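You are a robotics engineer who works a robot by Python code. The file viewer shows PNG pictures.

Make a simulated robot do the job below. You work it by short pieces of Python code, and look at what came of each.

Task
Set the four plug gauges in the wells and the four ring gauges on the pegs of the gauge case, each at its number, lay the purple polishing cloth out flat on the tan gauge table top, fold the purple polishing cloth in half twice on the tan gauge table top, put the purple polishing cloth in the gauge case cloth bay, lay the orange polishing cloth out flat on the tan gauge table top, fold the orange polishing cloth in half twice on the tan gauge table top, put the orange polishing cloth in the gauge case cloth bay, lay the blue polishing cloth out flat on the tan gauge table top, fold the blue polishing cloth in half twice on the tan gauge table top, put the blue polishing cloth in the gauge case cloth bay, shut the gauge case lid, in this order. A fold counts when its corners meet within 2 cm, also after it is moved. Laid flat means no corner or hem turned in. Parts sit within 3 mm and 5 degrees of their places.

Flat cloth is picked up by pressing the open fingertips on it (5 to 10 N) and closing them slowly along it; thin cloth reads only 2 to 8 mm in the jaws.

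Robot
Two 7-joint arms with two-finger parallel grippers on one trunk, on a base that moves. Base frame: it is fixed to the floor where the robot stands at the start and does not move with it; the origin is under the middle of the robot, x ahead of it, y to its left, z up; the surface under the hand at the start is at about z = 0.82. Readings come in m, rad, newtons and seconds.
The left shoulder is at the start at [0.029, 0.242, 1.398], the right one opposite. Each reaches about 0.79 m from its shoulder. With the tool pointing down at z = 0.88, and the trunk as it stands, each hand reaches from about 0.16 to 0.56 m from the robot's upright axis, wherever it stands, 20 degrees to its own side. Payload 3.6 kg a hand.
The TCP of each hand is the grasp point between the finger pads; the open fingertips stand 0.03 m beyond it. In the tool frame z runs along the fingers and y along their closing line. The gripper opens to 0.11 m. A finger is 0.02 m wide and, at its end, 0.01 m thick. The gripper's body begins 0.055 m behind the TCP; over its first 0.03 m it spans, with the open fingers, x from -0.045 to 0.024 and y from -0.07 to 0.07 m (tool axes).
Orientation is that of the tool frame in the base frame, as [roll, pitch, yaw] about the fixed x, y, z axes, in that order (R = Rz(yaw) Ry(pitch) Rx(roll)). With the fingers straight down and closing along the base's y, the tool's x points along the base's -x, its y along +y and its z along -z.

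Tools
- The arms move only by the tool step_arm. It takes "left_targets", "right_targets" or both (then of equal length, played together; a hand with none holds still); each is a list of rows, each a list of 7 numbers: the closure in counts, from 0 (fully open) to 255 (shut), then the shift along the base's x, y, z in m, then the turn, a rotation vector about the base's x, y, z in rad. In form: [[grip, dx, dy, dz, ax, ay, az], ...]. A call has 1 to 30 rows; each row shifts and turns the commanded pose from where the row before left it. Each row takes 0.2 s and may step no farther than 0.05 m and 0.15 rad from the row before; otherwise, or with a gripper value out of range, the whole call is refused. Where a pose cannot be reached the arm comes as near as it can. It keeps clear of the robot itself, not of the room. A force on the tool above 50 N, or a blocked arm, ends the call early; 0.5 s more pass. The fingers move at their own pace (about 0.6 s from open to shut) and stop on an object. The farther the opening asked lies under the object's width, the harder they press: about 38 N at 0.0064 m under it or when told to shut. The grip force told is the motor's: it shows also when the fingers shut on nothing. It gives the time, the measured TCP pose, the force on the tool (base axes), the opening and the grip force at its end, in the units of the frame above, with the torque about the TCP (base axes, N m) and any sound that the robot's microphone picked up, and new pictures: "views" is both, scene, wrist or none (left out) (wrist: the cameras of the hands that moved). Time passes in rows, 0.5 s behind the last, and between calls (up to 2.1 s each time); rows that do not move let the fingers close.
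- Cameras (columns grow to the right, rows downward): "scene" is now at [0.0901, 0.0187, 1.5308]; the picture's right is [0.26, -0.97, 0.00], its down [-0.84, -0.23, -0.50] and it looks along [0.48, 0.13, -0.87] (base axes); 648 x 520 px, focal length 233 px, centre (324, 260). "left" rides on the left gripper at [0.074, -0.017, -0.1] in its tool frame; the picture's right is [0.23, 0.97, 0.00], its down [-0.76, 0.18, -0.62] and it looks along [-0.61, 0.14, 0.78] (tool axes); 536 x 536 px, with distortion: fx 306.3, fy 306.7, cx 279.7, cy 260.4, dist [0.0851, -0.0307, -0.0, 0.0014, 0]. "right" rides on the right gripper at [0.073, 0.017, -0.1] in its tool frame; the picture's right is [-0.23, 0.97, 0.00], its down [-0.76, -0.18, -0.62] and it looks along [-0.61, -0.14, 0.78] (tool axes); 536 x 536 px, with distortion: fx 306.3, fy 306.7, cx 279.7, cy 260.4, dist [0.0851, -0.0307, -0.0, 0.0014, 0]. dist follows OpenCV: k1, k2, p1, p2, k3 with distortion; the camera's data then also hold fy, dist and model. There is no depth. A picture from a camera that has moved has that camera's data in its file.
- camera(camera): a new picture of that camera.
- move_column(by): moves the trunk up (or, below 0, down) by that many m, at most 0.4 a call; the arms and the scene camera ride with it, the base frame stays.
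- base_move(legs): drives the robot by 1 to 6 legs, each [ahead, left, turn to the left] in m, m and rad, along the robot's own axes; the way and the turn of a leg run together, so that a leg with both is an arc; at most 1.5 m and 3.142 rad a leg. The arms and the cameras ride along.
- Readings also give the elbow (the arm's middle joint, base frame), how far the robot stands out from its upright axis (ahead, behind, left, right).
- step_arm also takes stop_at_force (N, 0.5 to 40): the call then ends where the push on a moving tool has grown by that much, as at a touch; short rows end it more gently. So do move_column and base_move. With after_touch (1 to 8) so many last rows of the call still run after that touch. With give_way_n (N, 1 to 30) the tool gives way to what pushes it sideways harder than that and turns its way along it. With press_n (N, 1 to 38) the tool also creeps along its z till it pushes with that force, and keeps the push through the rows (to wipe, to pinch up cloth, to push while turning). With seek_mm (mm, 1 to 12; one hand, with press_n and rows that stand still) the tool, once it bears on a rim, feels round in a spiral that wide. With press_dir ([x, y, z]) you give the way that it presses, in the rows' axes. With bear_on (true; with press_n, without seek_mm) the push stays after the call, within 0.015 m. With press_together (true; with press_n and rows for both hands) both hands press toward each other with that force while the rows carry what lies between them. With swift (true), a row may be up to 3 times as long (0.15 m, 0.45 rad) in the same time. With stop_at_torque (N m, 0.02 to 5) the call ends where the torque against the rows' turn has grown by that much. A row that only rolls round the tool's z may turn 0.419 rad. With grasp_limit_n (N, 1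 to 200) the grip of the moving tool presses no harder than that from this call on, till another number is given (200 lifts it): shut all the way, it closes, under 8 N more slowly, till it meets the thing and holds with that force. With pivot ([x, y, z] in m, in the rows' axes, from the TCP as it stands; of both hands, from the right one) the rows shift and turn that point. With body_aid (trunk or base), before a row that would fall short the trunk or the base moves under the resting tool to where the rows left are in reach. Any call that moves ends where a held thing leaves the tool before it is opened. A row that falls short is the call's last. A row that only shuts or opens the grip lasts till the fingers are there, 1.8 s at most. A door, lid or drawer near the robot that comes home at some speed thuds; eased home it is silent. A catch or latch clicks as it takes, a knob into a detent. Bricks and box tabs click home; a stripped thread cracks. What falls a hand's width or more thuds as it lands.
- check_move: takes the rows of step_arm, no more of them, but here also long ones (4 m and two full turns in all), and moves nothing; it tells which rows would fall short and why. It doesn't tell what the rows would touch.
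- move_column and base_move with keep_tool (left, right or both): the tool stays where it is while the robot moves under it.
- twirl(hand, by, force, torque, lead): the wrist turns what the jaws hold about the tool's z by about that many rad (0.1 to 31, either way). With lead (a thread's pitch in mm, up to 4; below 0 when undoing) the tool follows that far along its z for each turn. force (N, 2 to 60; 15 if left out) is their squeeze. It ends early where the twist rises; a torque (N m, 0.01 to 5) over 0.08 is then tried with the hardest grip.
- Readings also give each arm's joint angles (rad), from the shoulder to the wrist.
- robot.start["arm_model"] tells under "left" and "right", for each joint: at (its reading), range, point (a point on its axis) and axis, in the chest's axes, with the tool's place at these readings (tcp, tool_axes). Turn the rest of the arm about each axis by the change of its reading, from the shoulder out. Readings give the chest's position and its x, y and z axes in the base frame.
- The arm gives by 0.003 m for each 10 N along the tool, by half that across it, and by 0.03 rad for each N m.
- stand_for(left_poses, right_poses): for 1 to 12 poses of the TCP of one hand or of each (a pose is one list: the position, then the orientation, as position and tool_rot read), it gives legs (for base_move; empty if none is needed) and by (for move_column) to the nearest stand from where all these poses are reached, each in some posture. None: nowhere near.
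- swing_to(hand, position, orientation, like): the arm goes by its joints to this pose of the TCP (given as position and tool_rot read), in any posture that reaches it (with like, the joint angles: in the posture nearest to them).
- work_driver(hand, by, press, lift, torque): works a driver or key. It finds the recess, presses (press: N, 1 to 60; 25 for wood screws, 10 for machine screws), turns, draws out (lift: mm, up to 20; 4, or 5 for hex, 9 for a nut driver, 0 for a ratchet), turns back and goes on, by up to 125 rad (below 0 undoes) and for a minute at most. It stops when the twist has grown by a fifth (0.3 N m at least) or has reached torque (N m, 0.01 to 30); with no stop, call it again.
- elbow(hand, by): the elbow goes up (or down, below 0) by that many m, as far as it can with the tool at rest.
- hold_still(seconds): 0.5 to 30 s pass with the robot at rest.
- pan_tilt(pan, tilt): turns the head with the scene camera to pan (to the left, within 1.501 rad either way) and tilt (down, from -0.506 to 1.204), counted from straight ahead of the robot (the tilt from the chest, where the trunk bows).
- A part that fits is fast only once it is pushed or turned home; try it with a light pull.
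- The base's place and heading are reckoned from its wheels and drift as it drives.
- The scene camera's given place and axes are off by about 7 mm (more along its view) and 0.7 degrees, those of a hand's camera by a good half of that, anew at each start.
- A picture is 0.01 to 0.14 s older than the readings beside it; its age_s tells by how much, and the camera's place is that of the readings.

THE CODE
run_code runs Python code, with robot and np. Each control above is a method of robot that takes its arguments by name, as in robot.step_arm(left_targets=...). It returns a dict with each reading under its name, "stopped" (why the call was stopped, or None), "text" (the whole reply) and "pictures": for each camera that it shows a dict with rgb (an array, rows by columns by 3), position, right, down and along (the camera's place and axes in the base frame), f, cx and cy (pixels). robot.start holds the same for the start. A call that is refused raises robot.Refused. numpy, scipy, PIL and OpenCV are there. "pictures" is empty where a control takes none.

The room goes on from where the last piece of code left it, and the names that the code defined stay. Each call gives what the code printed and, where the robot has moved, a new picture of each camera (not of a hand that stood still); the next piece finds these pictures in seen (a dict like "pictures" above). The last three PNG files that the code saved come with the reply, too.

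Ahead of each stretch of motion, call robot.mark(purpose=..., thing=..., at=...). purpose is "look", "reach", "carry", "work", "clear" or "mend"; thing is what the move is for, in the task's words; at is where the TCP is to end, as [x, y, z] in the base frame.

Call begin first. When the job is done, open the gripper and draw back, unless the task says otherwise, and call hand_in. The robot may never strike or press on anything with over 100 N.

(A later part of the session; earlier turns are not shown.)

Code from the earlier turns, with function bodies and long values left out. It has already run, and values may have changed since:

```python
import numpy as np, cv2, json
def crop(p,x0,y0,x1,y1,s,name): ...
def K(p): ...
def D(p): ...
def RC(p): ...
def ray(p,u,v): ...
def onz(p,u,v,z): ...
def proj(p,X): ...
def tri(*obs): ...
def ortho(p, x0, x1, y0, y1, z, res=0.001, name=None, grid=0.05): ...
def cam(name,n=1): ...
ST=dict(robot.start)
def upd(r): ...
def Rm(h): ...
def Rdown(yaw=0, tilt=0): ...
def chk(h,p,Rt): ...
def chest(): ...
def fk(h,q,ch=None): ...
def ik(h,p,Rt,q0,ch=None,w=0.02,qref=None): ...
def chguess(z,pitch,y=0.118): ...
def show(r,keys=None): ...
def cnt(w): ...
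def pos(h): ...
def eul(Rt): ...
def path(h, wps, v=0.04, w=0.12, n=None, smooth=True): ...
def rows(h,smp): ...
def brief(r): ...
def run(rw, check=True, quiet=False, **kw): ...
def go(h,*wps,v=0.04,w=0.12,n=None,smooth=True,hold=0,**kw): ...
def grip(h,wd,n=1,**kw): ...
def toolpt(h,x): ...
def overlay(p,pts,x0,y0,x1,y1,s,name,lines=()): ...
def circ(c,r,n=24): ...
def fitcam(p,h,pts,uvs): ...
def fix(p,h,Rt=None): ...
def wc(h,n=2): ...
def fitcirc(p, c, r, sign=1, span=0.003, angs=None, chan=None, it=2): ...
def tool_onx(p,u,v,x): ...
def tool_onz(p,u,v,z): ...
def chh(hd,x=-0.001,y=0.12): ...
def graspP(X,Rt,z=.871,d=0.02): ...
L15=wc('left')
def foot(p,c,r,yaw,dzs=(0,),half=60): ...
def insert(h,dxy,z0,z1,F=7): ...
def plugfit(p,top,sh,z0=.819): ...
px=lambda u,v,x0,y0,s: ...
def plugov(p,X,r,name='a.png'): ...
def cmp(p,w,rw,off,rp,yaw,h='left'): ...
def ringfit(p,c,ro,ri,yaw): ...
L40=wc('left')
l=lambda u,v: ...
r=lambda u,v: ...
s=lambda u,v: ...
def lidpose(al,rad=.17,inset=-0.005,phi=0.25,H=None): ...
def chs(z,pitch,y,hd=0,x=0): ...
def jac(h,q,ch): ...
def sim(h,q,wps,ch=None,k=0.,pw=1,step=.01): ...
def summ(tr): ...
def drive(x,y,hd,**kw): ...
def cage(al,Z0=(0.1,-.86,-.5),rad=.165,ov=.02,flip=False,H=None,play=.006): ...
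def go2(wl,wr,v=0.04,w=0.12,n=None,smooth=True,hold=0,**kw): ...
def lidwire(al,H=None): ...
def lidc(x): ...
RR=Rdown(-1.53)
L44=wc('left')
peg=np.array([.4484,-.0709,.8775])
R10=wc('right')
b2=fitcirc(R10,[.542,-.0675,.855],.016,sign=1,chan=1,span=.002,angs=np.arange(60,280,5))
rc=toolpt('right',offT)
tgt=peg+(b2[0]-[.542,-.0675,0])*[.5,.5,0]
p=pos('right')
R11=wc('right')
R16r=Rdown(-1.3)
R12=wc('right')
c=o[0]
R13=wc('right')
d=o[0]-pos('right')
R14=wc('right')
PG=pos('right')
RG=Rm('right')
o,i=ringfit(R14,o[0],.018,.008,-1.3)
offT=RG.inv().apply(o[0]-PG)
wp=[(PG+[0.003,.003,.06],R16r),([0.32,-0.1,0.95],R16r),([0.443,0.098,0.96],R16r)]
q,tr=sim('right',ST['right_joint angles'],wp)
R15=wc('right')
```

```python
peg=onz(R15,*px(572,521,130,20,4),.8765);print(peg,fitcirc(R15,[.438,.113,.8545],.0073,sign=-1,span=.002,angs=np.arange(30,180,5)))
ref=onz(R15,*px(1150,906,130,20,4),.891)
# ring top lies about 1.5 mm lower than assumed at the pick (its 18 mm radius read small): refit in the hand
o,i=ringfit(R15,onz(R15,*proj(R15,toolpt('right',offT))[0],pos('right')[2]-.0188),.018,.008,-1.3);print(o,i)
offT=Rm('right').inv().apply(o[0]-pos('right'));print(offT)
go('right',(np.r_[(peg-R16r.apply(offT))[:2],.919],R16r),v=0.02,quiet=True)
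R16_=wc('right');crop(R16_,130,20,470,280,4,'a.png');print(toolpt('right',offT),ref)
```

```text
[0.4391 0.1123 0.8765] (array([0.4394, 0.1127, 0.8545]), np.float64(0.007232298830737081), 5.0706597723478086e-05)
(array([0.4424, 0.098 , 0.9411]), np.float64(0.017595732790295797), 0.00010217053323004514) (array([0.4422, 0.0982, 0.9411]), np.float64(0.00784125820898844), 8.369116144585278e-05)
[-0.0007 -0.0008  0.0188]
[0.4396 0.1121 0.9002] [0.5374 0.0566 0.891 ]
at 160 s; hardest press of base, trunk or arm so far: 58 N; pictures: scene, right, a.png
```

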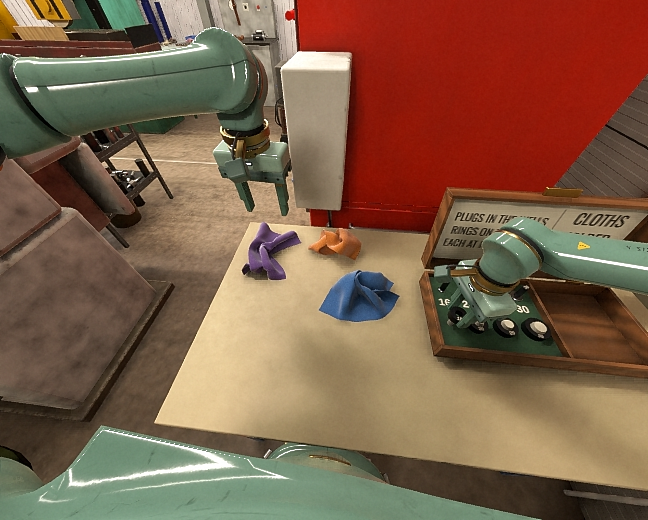

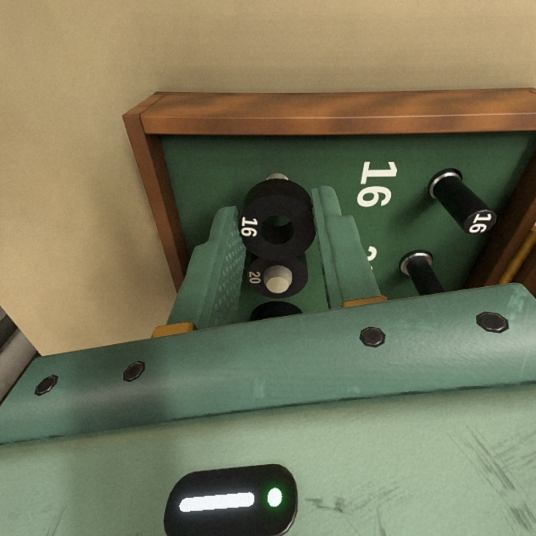

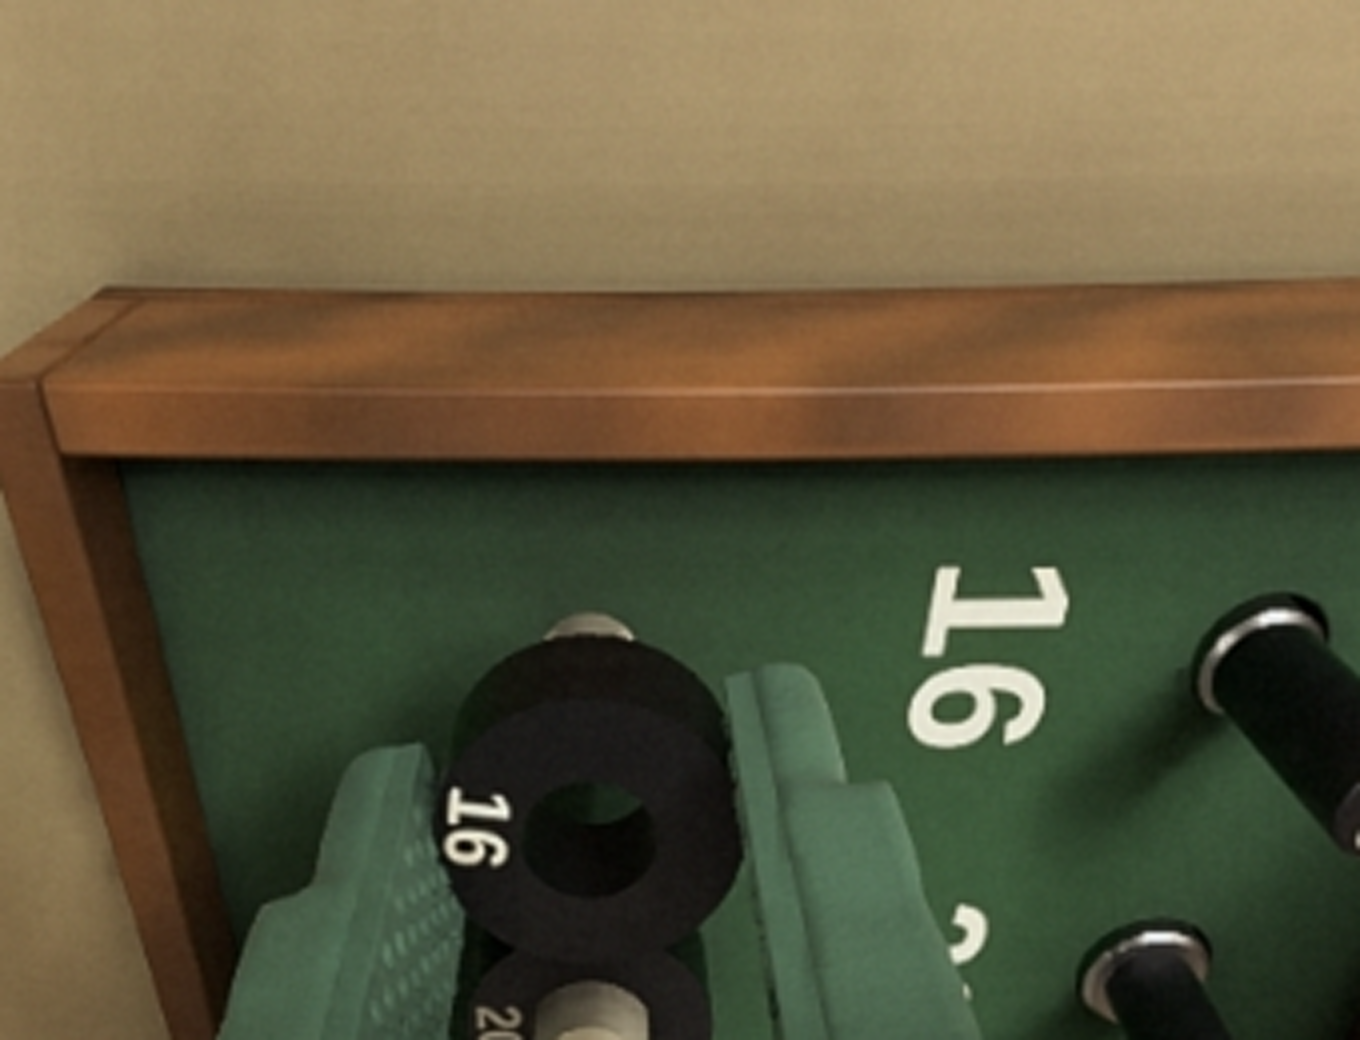

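```python
e=onz(R16_,*px(589,613,130,20,4),.8545);pg=e+.0073*np.array([np.cos(-1.3),np.sin(-1.3),0]);print(pg)
r_=insert('right',((pg+peg)/2-toolpt('right',offT))[:2],.914,.879)
```

```text
[0.4412 0.1129 0.8545]
t 162.2
 left p [0.5094, 0.5379, 1.1049] rot [-3.14, 0.096, 3.096] F [0.1, 0.2, -0.5] w 0.0614 gf 0.0 elbow [0.32 0.77 1.28] q [ 2.   0.7 -1.7  1.7  2.3 -1.9  1.6]
 right p [0.4405, 0.1131, 0.889] rot [-3.141, 0.007, 1.839] F [-1.1, -1.3, -0.7] w 0.0346 gf 37.4 elbow [ 0.28 -0.11  1.19] q [ 1.6  0.9 -1.9  1.9 -2.2  1.4 -1.2]
 >> right joints allow a turn about the tool's z of: [4.712, -1.92]
 >> stopped in row 9 (right hand): the force on the tool changed by as much as was asked; the commanded pose now lies on the row's line, as far along as the tool got
at 162 s; hardest press of base, trunk or arm so far: 58 N; pictures: scene, right
```

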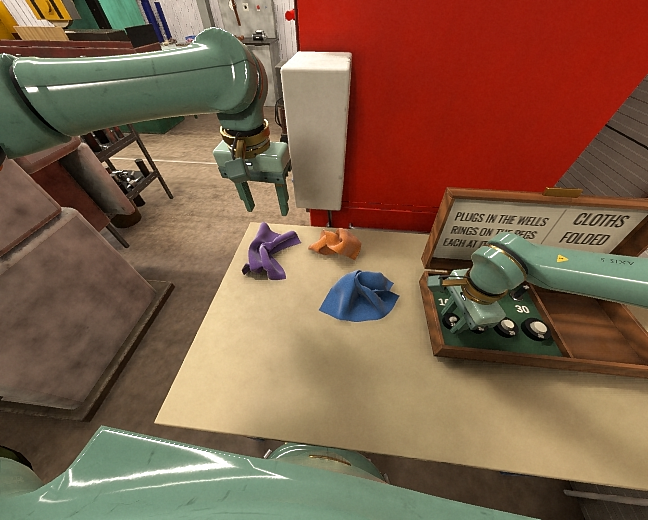

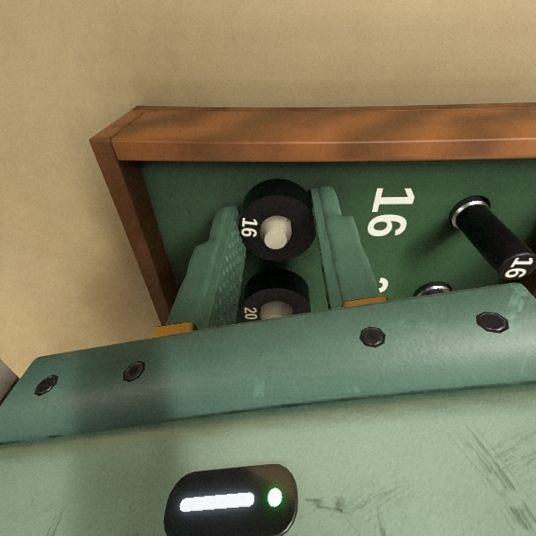

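```python
p=pos('right')
robot.mark(purpose='clear',thing='ring gauge 16',at=[0.42,0.12,1.0])
grip('right',0.048,quiet=True)
go('right',([p[0],p[1],0.94],),([0.42,0.12,1.0],),v=0.04,quiet=True)
R17=wc('right');L46=wc('left',4);S6=cam('scene',4)
crop(L46,235,75,405,260,7,'a.png');crop(S6,232,212,312,290,14,'b.png');crop(L15,340,90,536,300,6,'c.png')
```

```text
at 164 s; hardest press of base, trunk or arm so far: 58 N; pictures: scene, right, a.png, b.png, c.png
```

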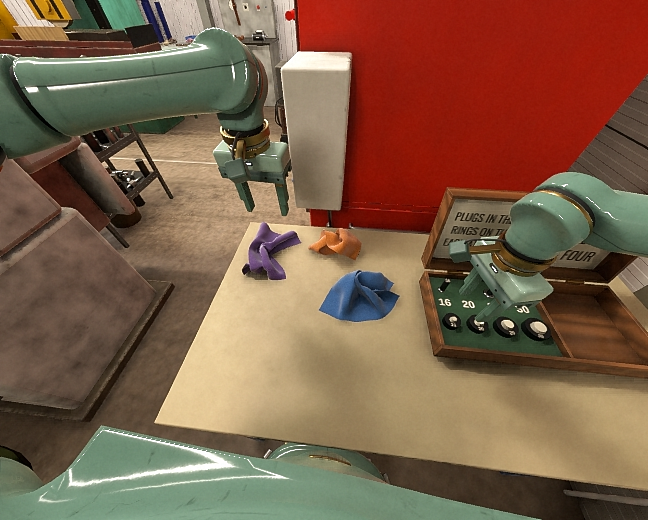

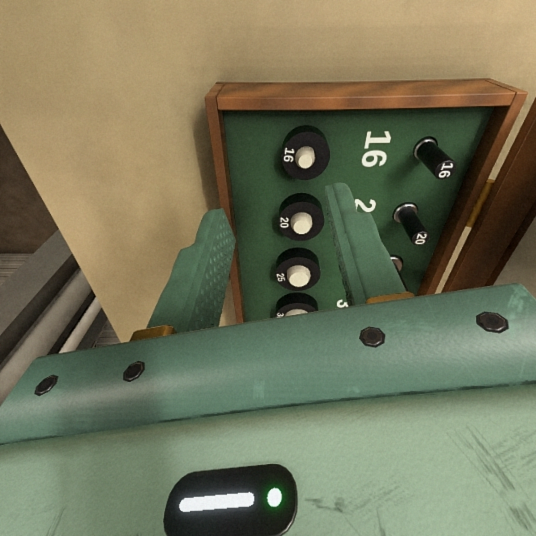

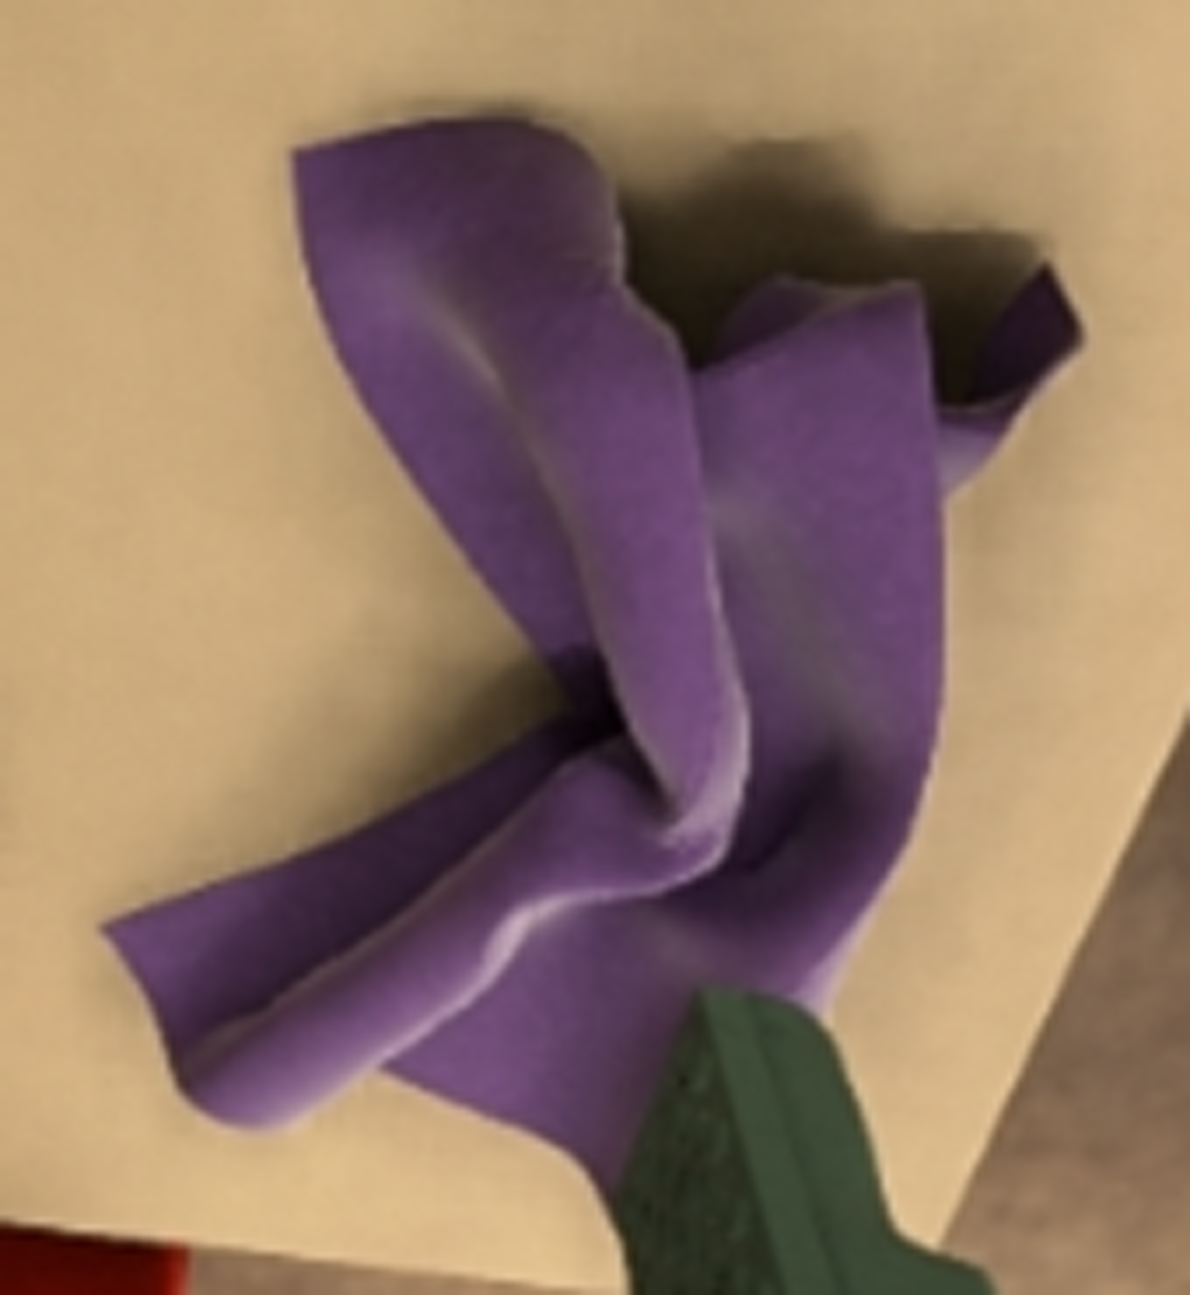

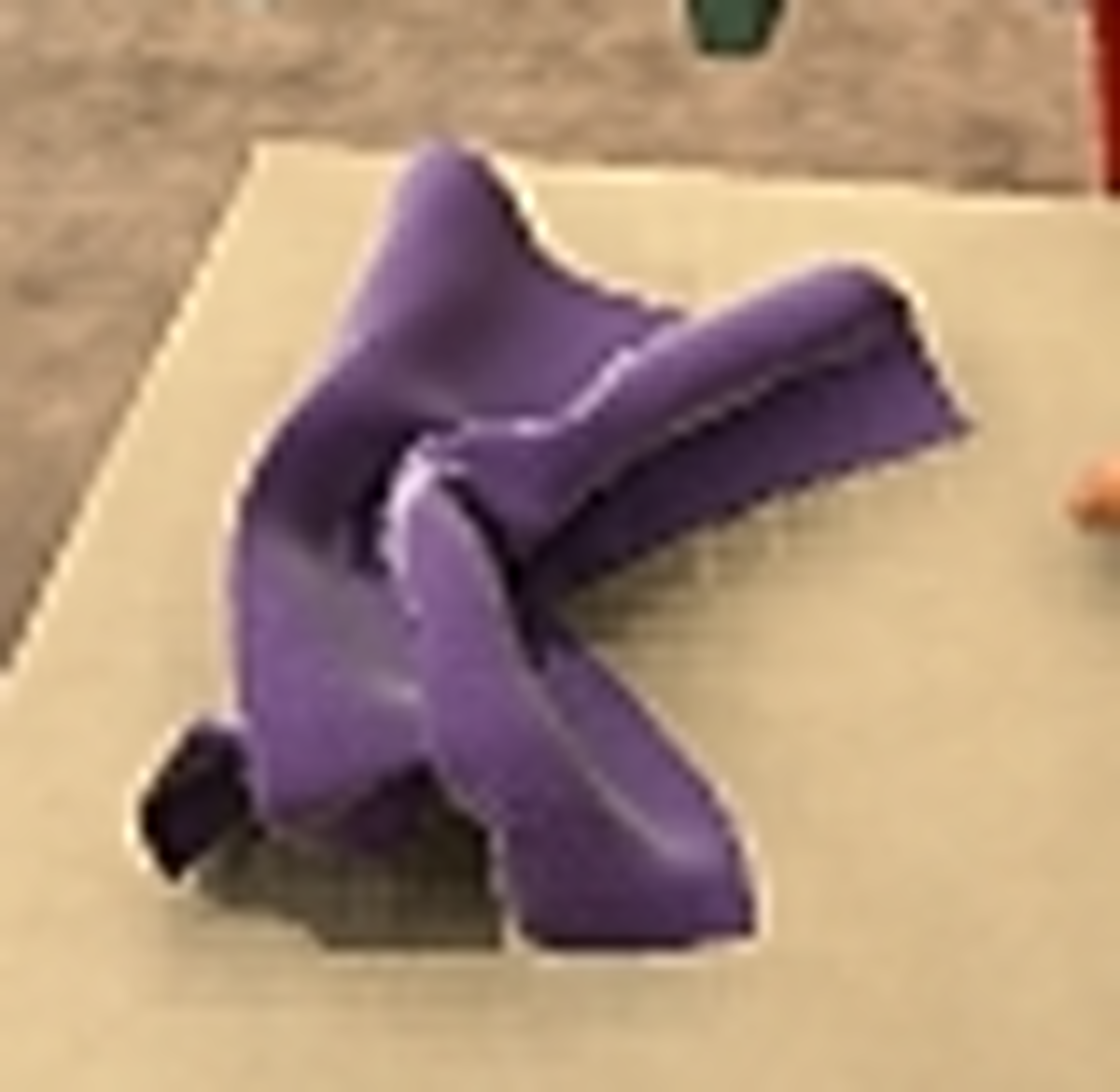

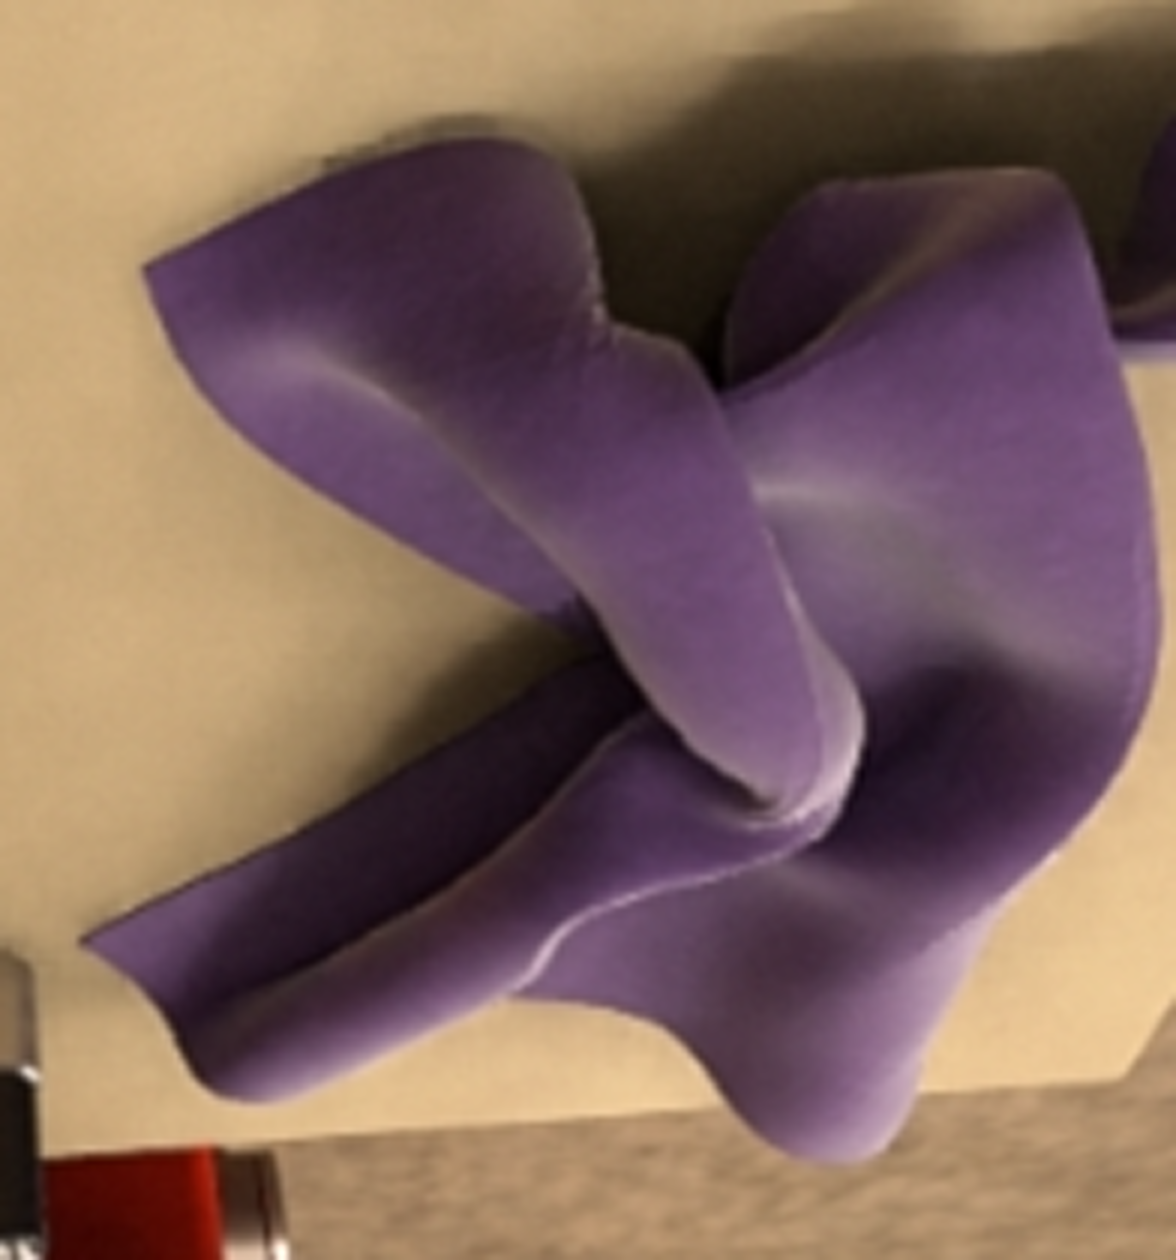

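```python
l=lambda u,v:(L46,*px(u,v,235,75,7));s=lambda u,v:(S6,*px(u,v,232,212,14));m=lambda u,v:(L15,*px(u,v,340,90,6))
print('C1',tri(l(293,152),s(755,938)),tri(l(293,152),m(142,268)))
print('C2',tri(l(101,929),s(972,428)),tri(l(101,929),m(79,941)))
print('C3',tri(l(1048,263),s(177,880)),tri(l(1048,263),(L44,517,183)))
print('C3 bend',tri(l(1084,340),s(140,815)),tri(l(1084,340),(L44,526,198)))
print('pleat top',tri(l(917,283),m(1055,175)),'ridge',tri(l(620,285),m(603,315)),'knot',tri(l(672,830),m(770,818)))
crop(L44,440,150,536,250,10,'a.png');crop(L40 if False else cam('left',2),345,100,400,155,18,'b.png')
```

```text
C1 (array([0.5319, 0.5384, 0.8196]), [0.001, 0.001]) (array([0.5318, 0.5366, 0.8223]), [0.001, 0.001])
C2 (array([0.6793, 0.5245, 0.8248]), [0.0014, 0.0014]) (array([0.6816, 0.5226, 0.8236]), [0.001, 0.001])
C3 (array([0.526 , 0.6602, 0.8225]), [0.0005, 0.0005]) (array([0.526 , 0.6604, 0.823 ]), [0.0003, 0.0003])
C3 bend (array([0.532 , 0.6666, 0.8353]), [0.0001, 0.0001]) (array([0.5309, 0.6641, 0.8417]), [0.0008, 0.0008])
pleat top (array([0.5263, 0.6338, 0.8441]), [0.0011, 0.0011]) ridge (array([0.5339, 0.5891, 0.8456]), [0.0009, 0.0009]) knot (array([0.6139, 0.621 , 0.863 ]), [0.0007, 0.0007])
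at 164 s; hardest press of base, trunk or arm so far: 58 N; pictures: a.png, b.png
```

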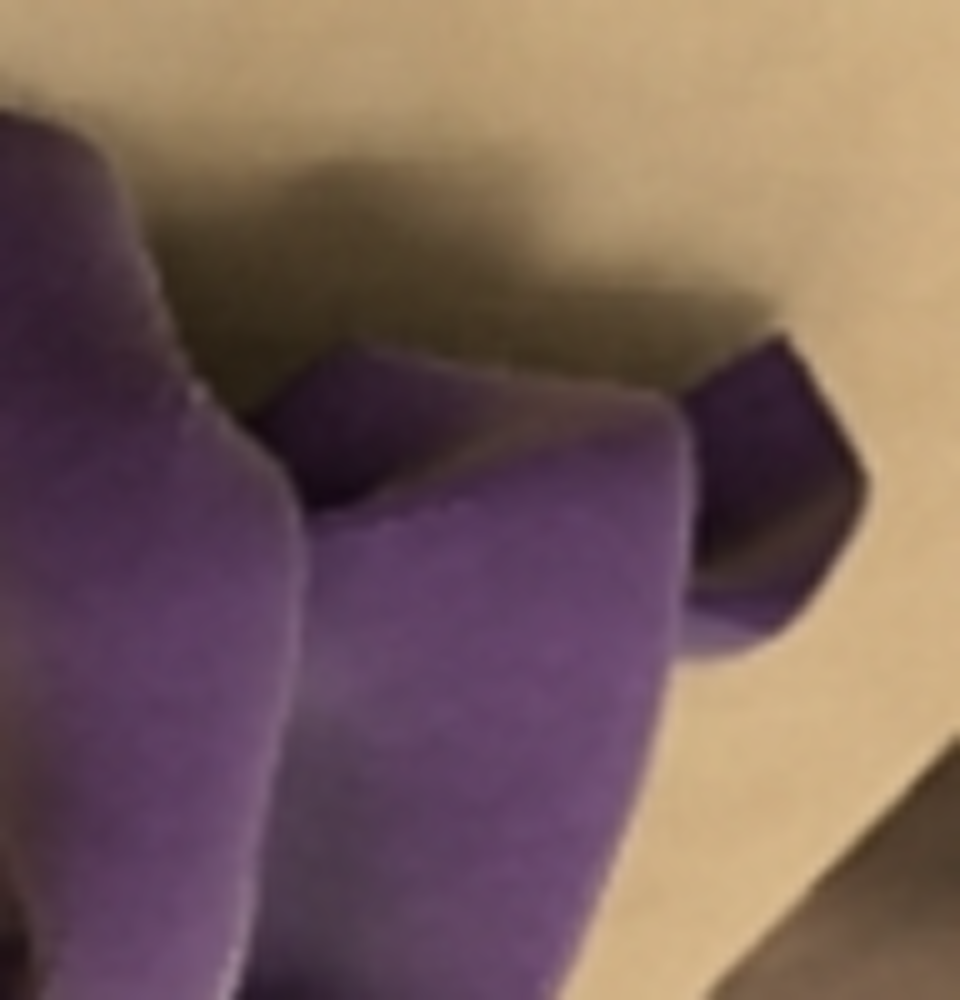

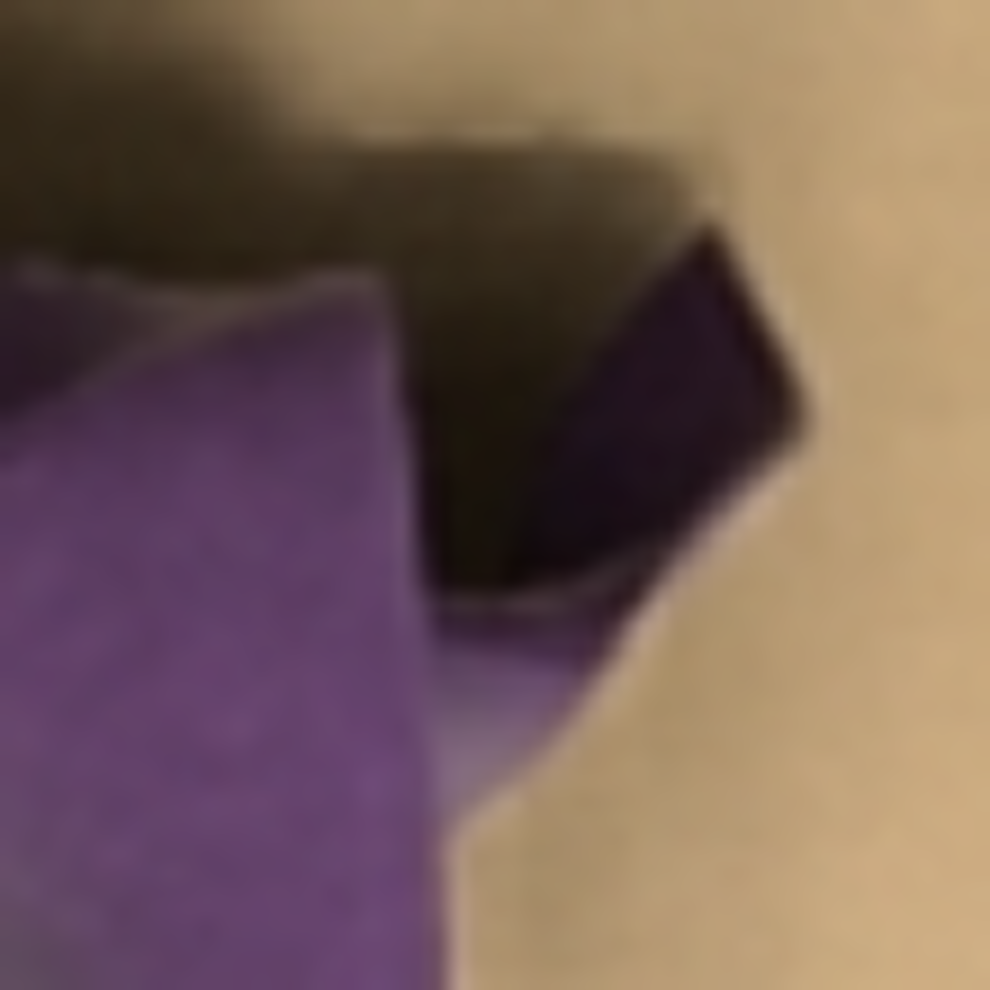

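```python
ch=chs(1.14,.195,.55,0,-.055)
for h,wp in(('right',[([.5,.5,.93],Rdown(-.3)),([.54,.565,.85],Rdown(-.3)),([.5,.47,1.1],Rdown(-.78)),([.27,.47,.85],Rdown(-.78))]),('left',[([.53,.66,.93],Rdown(-1.57)),([.535,.657,.85],Rdown(-1.57)),([.5,.66,1.1],Rdown(-1.9)),([.27,.66,.85],Rdown(-2.3))])):
    q=ST[h+'_joint angles']
    for w_ in wp:
        q,tr=sim(h,q,[w_],ch);print(h,summ(tr))
robot.mark(purpose='reach',thing='purple polishing cloth',at=[.535,.657,.85])
drive(-.055,.55,0)
r_=upd(robot.move_column(by=-0.07));brief(r_)
r_=upd(robot.pan_tilt(pan=0,tilt=0.8))
```

```text
right q [ 1.9  0.2 -1.8  1.4 -1.9  1.6 -2.2] elbow end [0.34 0.26 1.17] minz 1.15 miny 0.08 err 0.000
right q [ 1.7 -0.1 -1.9  0.8 -1.9  1.6 -2.4] elbow end [0.34 0.36 1.11] minz 1.11 miny 0.27 err 0.000
right q [ 2.2  0.3 -1.8  1.3 -1.8  2.  -2. ] elbow end [0.32 0.25 1.26] minz 1.11 miny 0.25 err 0.000
right q [ 1.7  0.5 -1.9  2.3 -2.3  1.6 -1. ] elbow end [0.33 0.2  1.12] minz 1.12 miny 0.19 err 0.000
left q [ 1.6  0.4 -1.4  1.3  2.1 -2.   0. ] elbow end [0.34 0.87 1.1 ] minz 1.10 miny 0.87 err 0.000
left q [ 1.5  0.3 -1.4  1.2  1.9 -1.9 -0.1] elbow end [0.33 0.86 1.05] minz 1.05 miny 0.86 err 0.000
left q [ 2.   0.4 -1.4  1.3  2.6 -2.3 -0. ] elbow end [0.33 0.88 1.21] minz 1.06 miny 0.86 err 0.000
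left q [ 1.3  0.6 -1.5  2.4  1.9 -2.1  0.1] elbow end [0.28 0.95 1.02] minz 1.02 miny 0.88 err 0.000
t 170.3
 left p [0.4608, 0.7144, 1.1046] rot [-3.14, 0.096, 3.096] F [-0.1, 0.3, -0.2] w 0.0614 gf 0.0 elbow [0.27 0.95 1.28] q [ 2.   0.7 -1.7  1.7  2.3 -1.9  1.6]
 right p [0.3711, 0.2967, 0.9996] rot [-3.14, 0.005, 1.841] F [0.1, 0.1, 0.3] w 0.0476 gf 0.1 elbow [0.22 0.06 1.24] q [ 1.9  0.9 -1.9  2.1 -2.1  1.7 -1.2]
 >> stopped in leg 1: the robot was blocked (the scanner: something stands in the base's way); the commanded pose is now the measured one
[-0.0497, 0.5342, -0.0] [0.55, 0.3, 0.48, 0.55]
t 171.7
 left p [0.4604, 0.7144, 1.036] rot [-3.14, 0.098, 3.096] F [0.3, 0.5, -0.5] w 0.0614 gf 0.0 elbow [0.28 0.96 1.22] q [ 2.1  0.7 -1.8  1.8  2.3 -1.8  1.6]
 right p [0.3704, 0.2972, 0.9301] rot [3.14, 0.005, 1.841] F [0.1, 0.1, 0.2] w 0.0476 gf 0.1 elbow [0.23 0.04 1.14] q [ 1.8  1.  -1.7  2.2 -2.2  1.8 -1.2]
at 173 s; hardest press of base, trunk or arm so far: 58 N; pictures: scene, right, left
```

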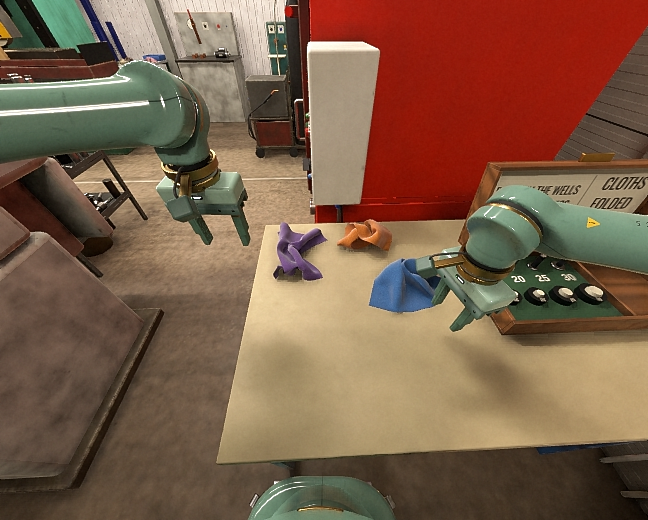

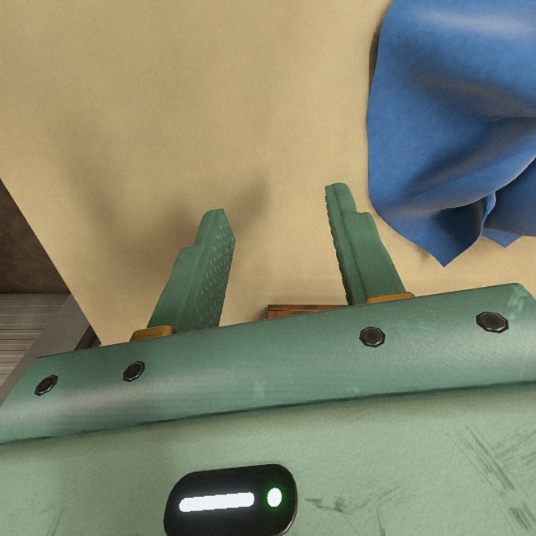

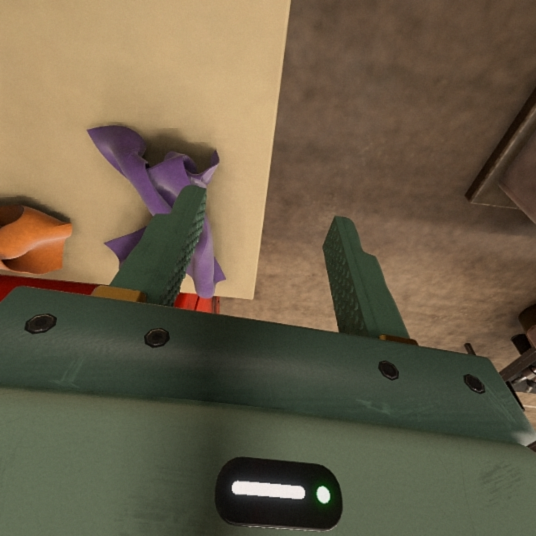

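```python
L47=wc('left',4);S7=cam('scene',4)
crop(L47,75,110,245,305,7,'a.png');crop(S7,262,212,342,292,13,'b.png')
print(tri((L47,87,130),(L46,*px(293,152,235,75,7))),tri((L47,217,149.5),(L46,*px(1048,263,235,75,7))),onz(L47,227,280,.822))
```

```text
(array([0.5304, 0.5372, 0.8227]), [0.0012, 0.0012]) (array([0.5253, 0.661 , 0.8195]), [0.0013, 0.0013]) [0.7204 0.6832 0.822 ]
at 173 s; hardest press of base, trunk or arm so far: 58 N; pictures: a.png, b.png
```

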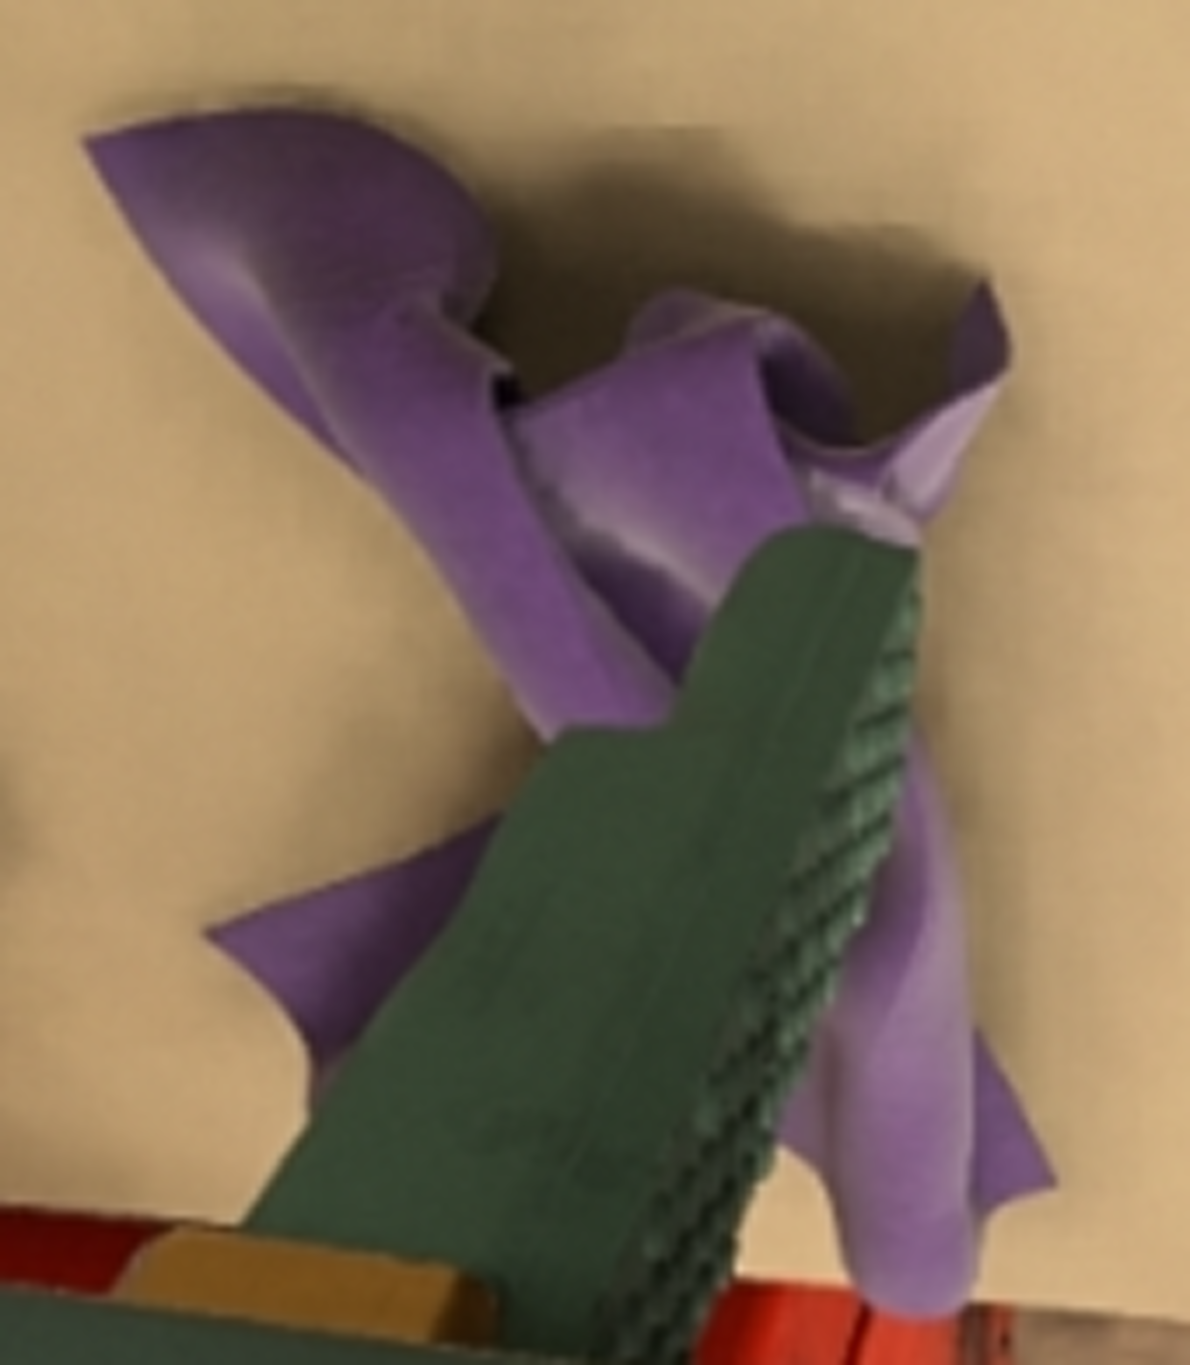

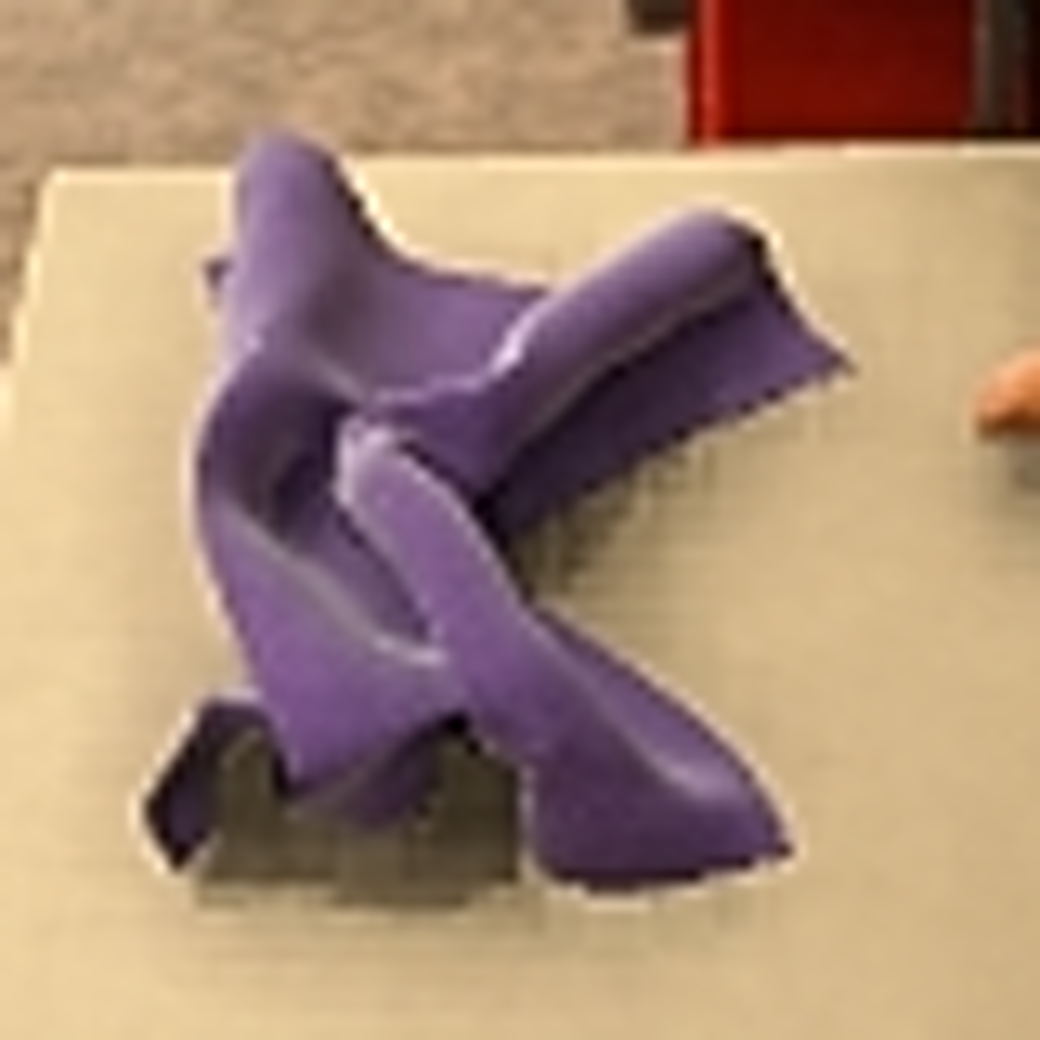

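```python
robot.mark(purpose='reach',thing='purple polishing cloth',at=[.534,.664,.853])
go('left',([.52,.675,.93],Rdown(-.2),.03),([.533,.664,.89],Rdown(-.25),.028),v=0.04)
L48=wc('left');overlay(L48,[toolpt('left',[a,b,.067]) for a in(-.01,.01) for b in(-.024,-.014,.014)],150,90,390,300,5,'a.png')
```

```text
t 174.4
 left p [0.5318, 0.6642, 0.8902] rot [3.142, -0.002, 2.895] F [0.4, 0.2, 0.0] w 0.0294 gf 0.0 elbow [0.34 0.87 1.13] q [ 1.8  0.4 -1.7  1.3  2.1 -1.7  1.2]
 right p [0.3711, 0.2966, 0.9296] rot [3.141, 0.005, 1.841] F [0.2, 0.1, 0.1] w 0.0476 gf 0.1 elbow [0.23 0.04 1.14] q [ 1.8  1.  -1.7  2.2 -2.2  1.8 -1.2]
 >> left joints allow a turn about the tool's z of: [4.363, -2.269]
at 174 s; hardest press of base, trunk or arm so far: 58 N; pictures: scene, left, a.png
```

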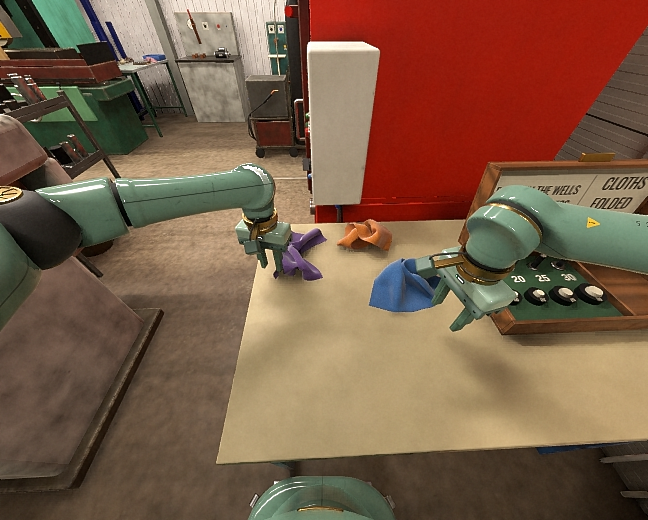

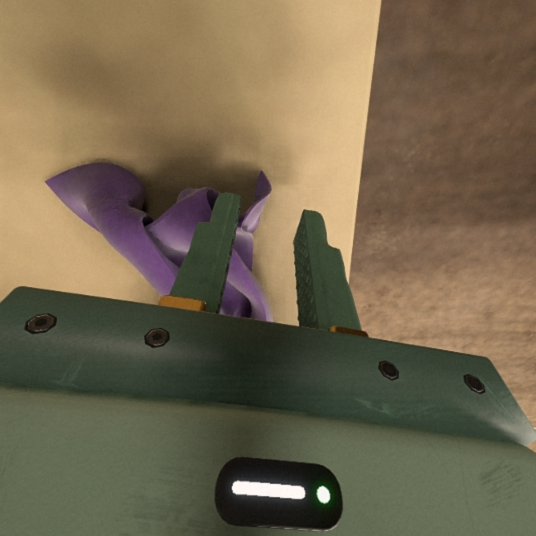

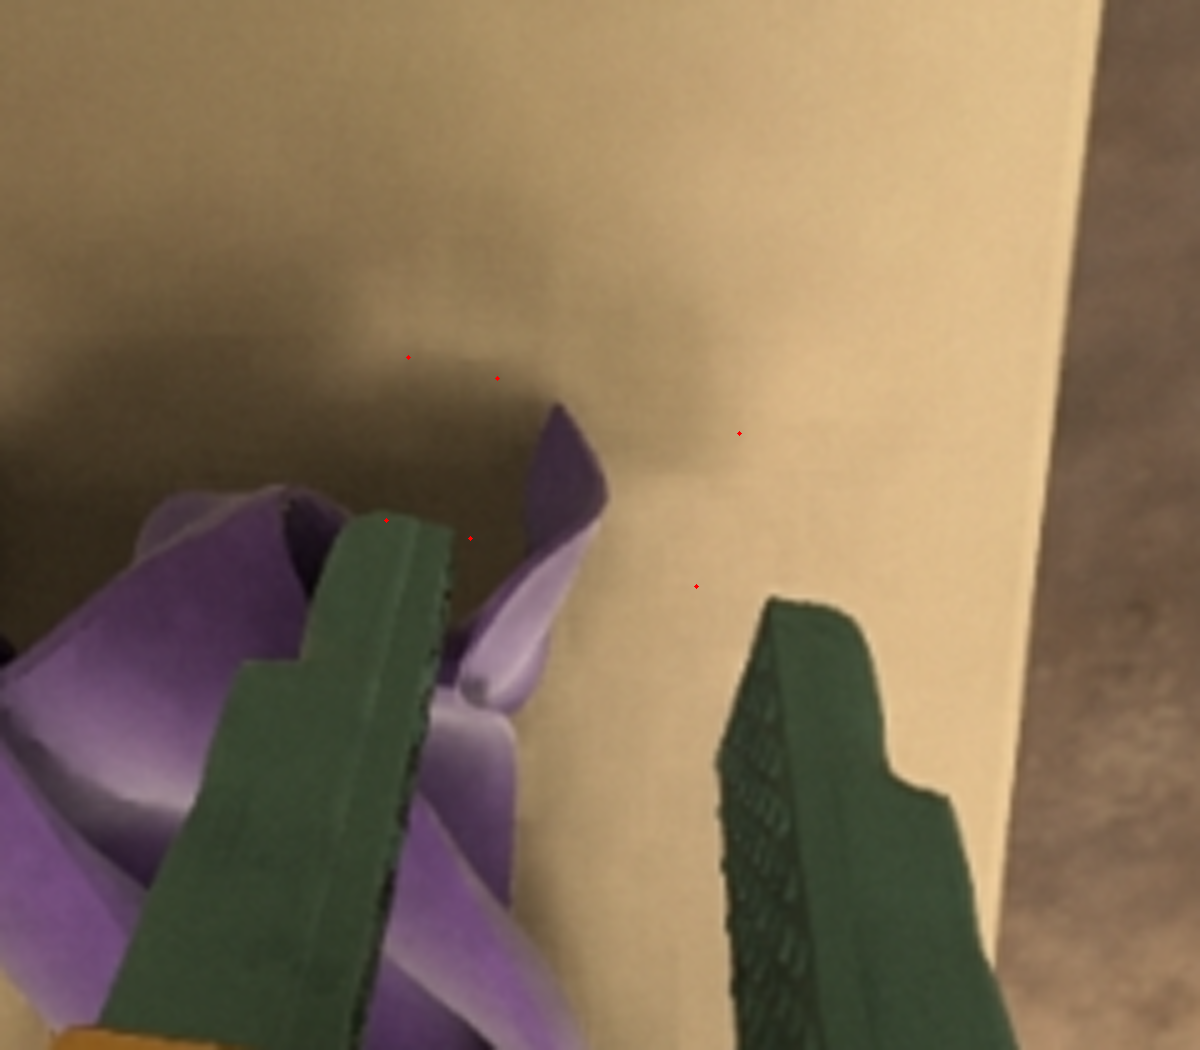

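```python
go('left',([.534,.6635,.862],Rdown(-.25)),v=0.02,quiet=True)
go('left',([.534,.6635,.848],),v=0.005,smooth=False,stop_at_force=4)
grip('left',0.0)
L49=wc('left');crop(L49,150,100,390,310,4,'a.png')
```

```text
t 176.6
 left p [0.5351, 0.6629, 0.8576] rot [-3.14, 0.0, 2.888] F [0.1, 0.3, 1.4] w 0.0294 gf 0.0 elbow [0.34 0.87 1.11] q [ 1.7  0.4 -1.7  1.3  2.  -1.6  1.1]
 right p [0.3709, 0.2966, 0.9295] rot [3.141, 0.005, 1.841] F [0.3, 0.1, 0.2] w 0.0476 gf 0.1 elbow [0.23 0.04 1.14] q [ 1.8  1.  -1.7  2.2 -2.2  1.8 -1.2]
 >> left joints allow a turn about the tool's z of: [4.189, -2.269]
 >> stopped in row 3 (left hand): the force on the tool changed by as much as was asked; the commanded pose now lies on the row's line, as far along as the tool got
t 177.2
 left p [0.5345, 0.6637, 0.8573] rot [-3.14, 0.0, 2.888] F [-0.2, 0.0, 0.9] w 0.0000 gf 26.8 elbow [0.34 0.87 1.11] q [ 1.7  0.4 -1.7  1.3  2.  -1.6  1.1]
 right p [0.3711, 0.2965, 0.9294] rot [3.141, 0.005, 1.841] F [0.1, 0.0, 0.0] w 0.0476 gf 0.0 elbow [0.23 0.04 1.14] q [ 1.8  1.  -1.7  2.2 -2.2  1.8 -1.2]
 >> left joints allow a turn about the tool's z of: [4.189, -2.269]
at 177 s; hardest press of base, trunk or arm so far: 58 N; pictures: scene, left, a.png
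```

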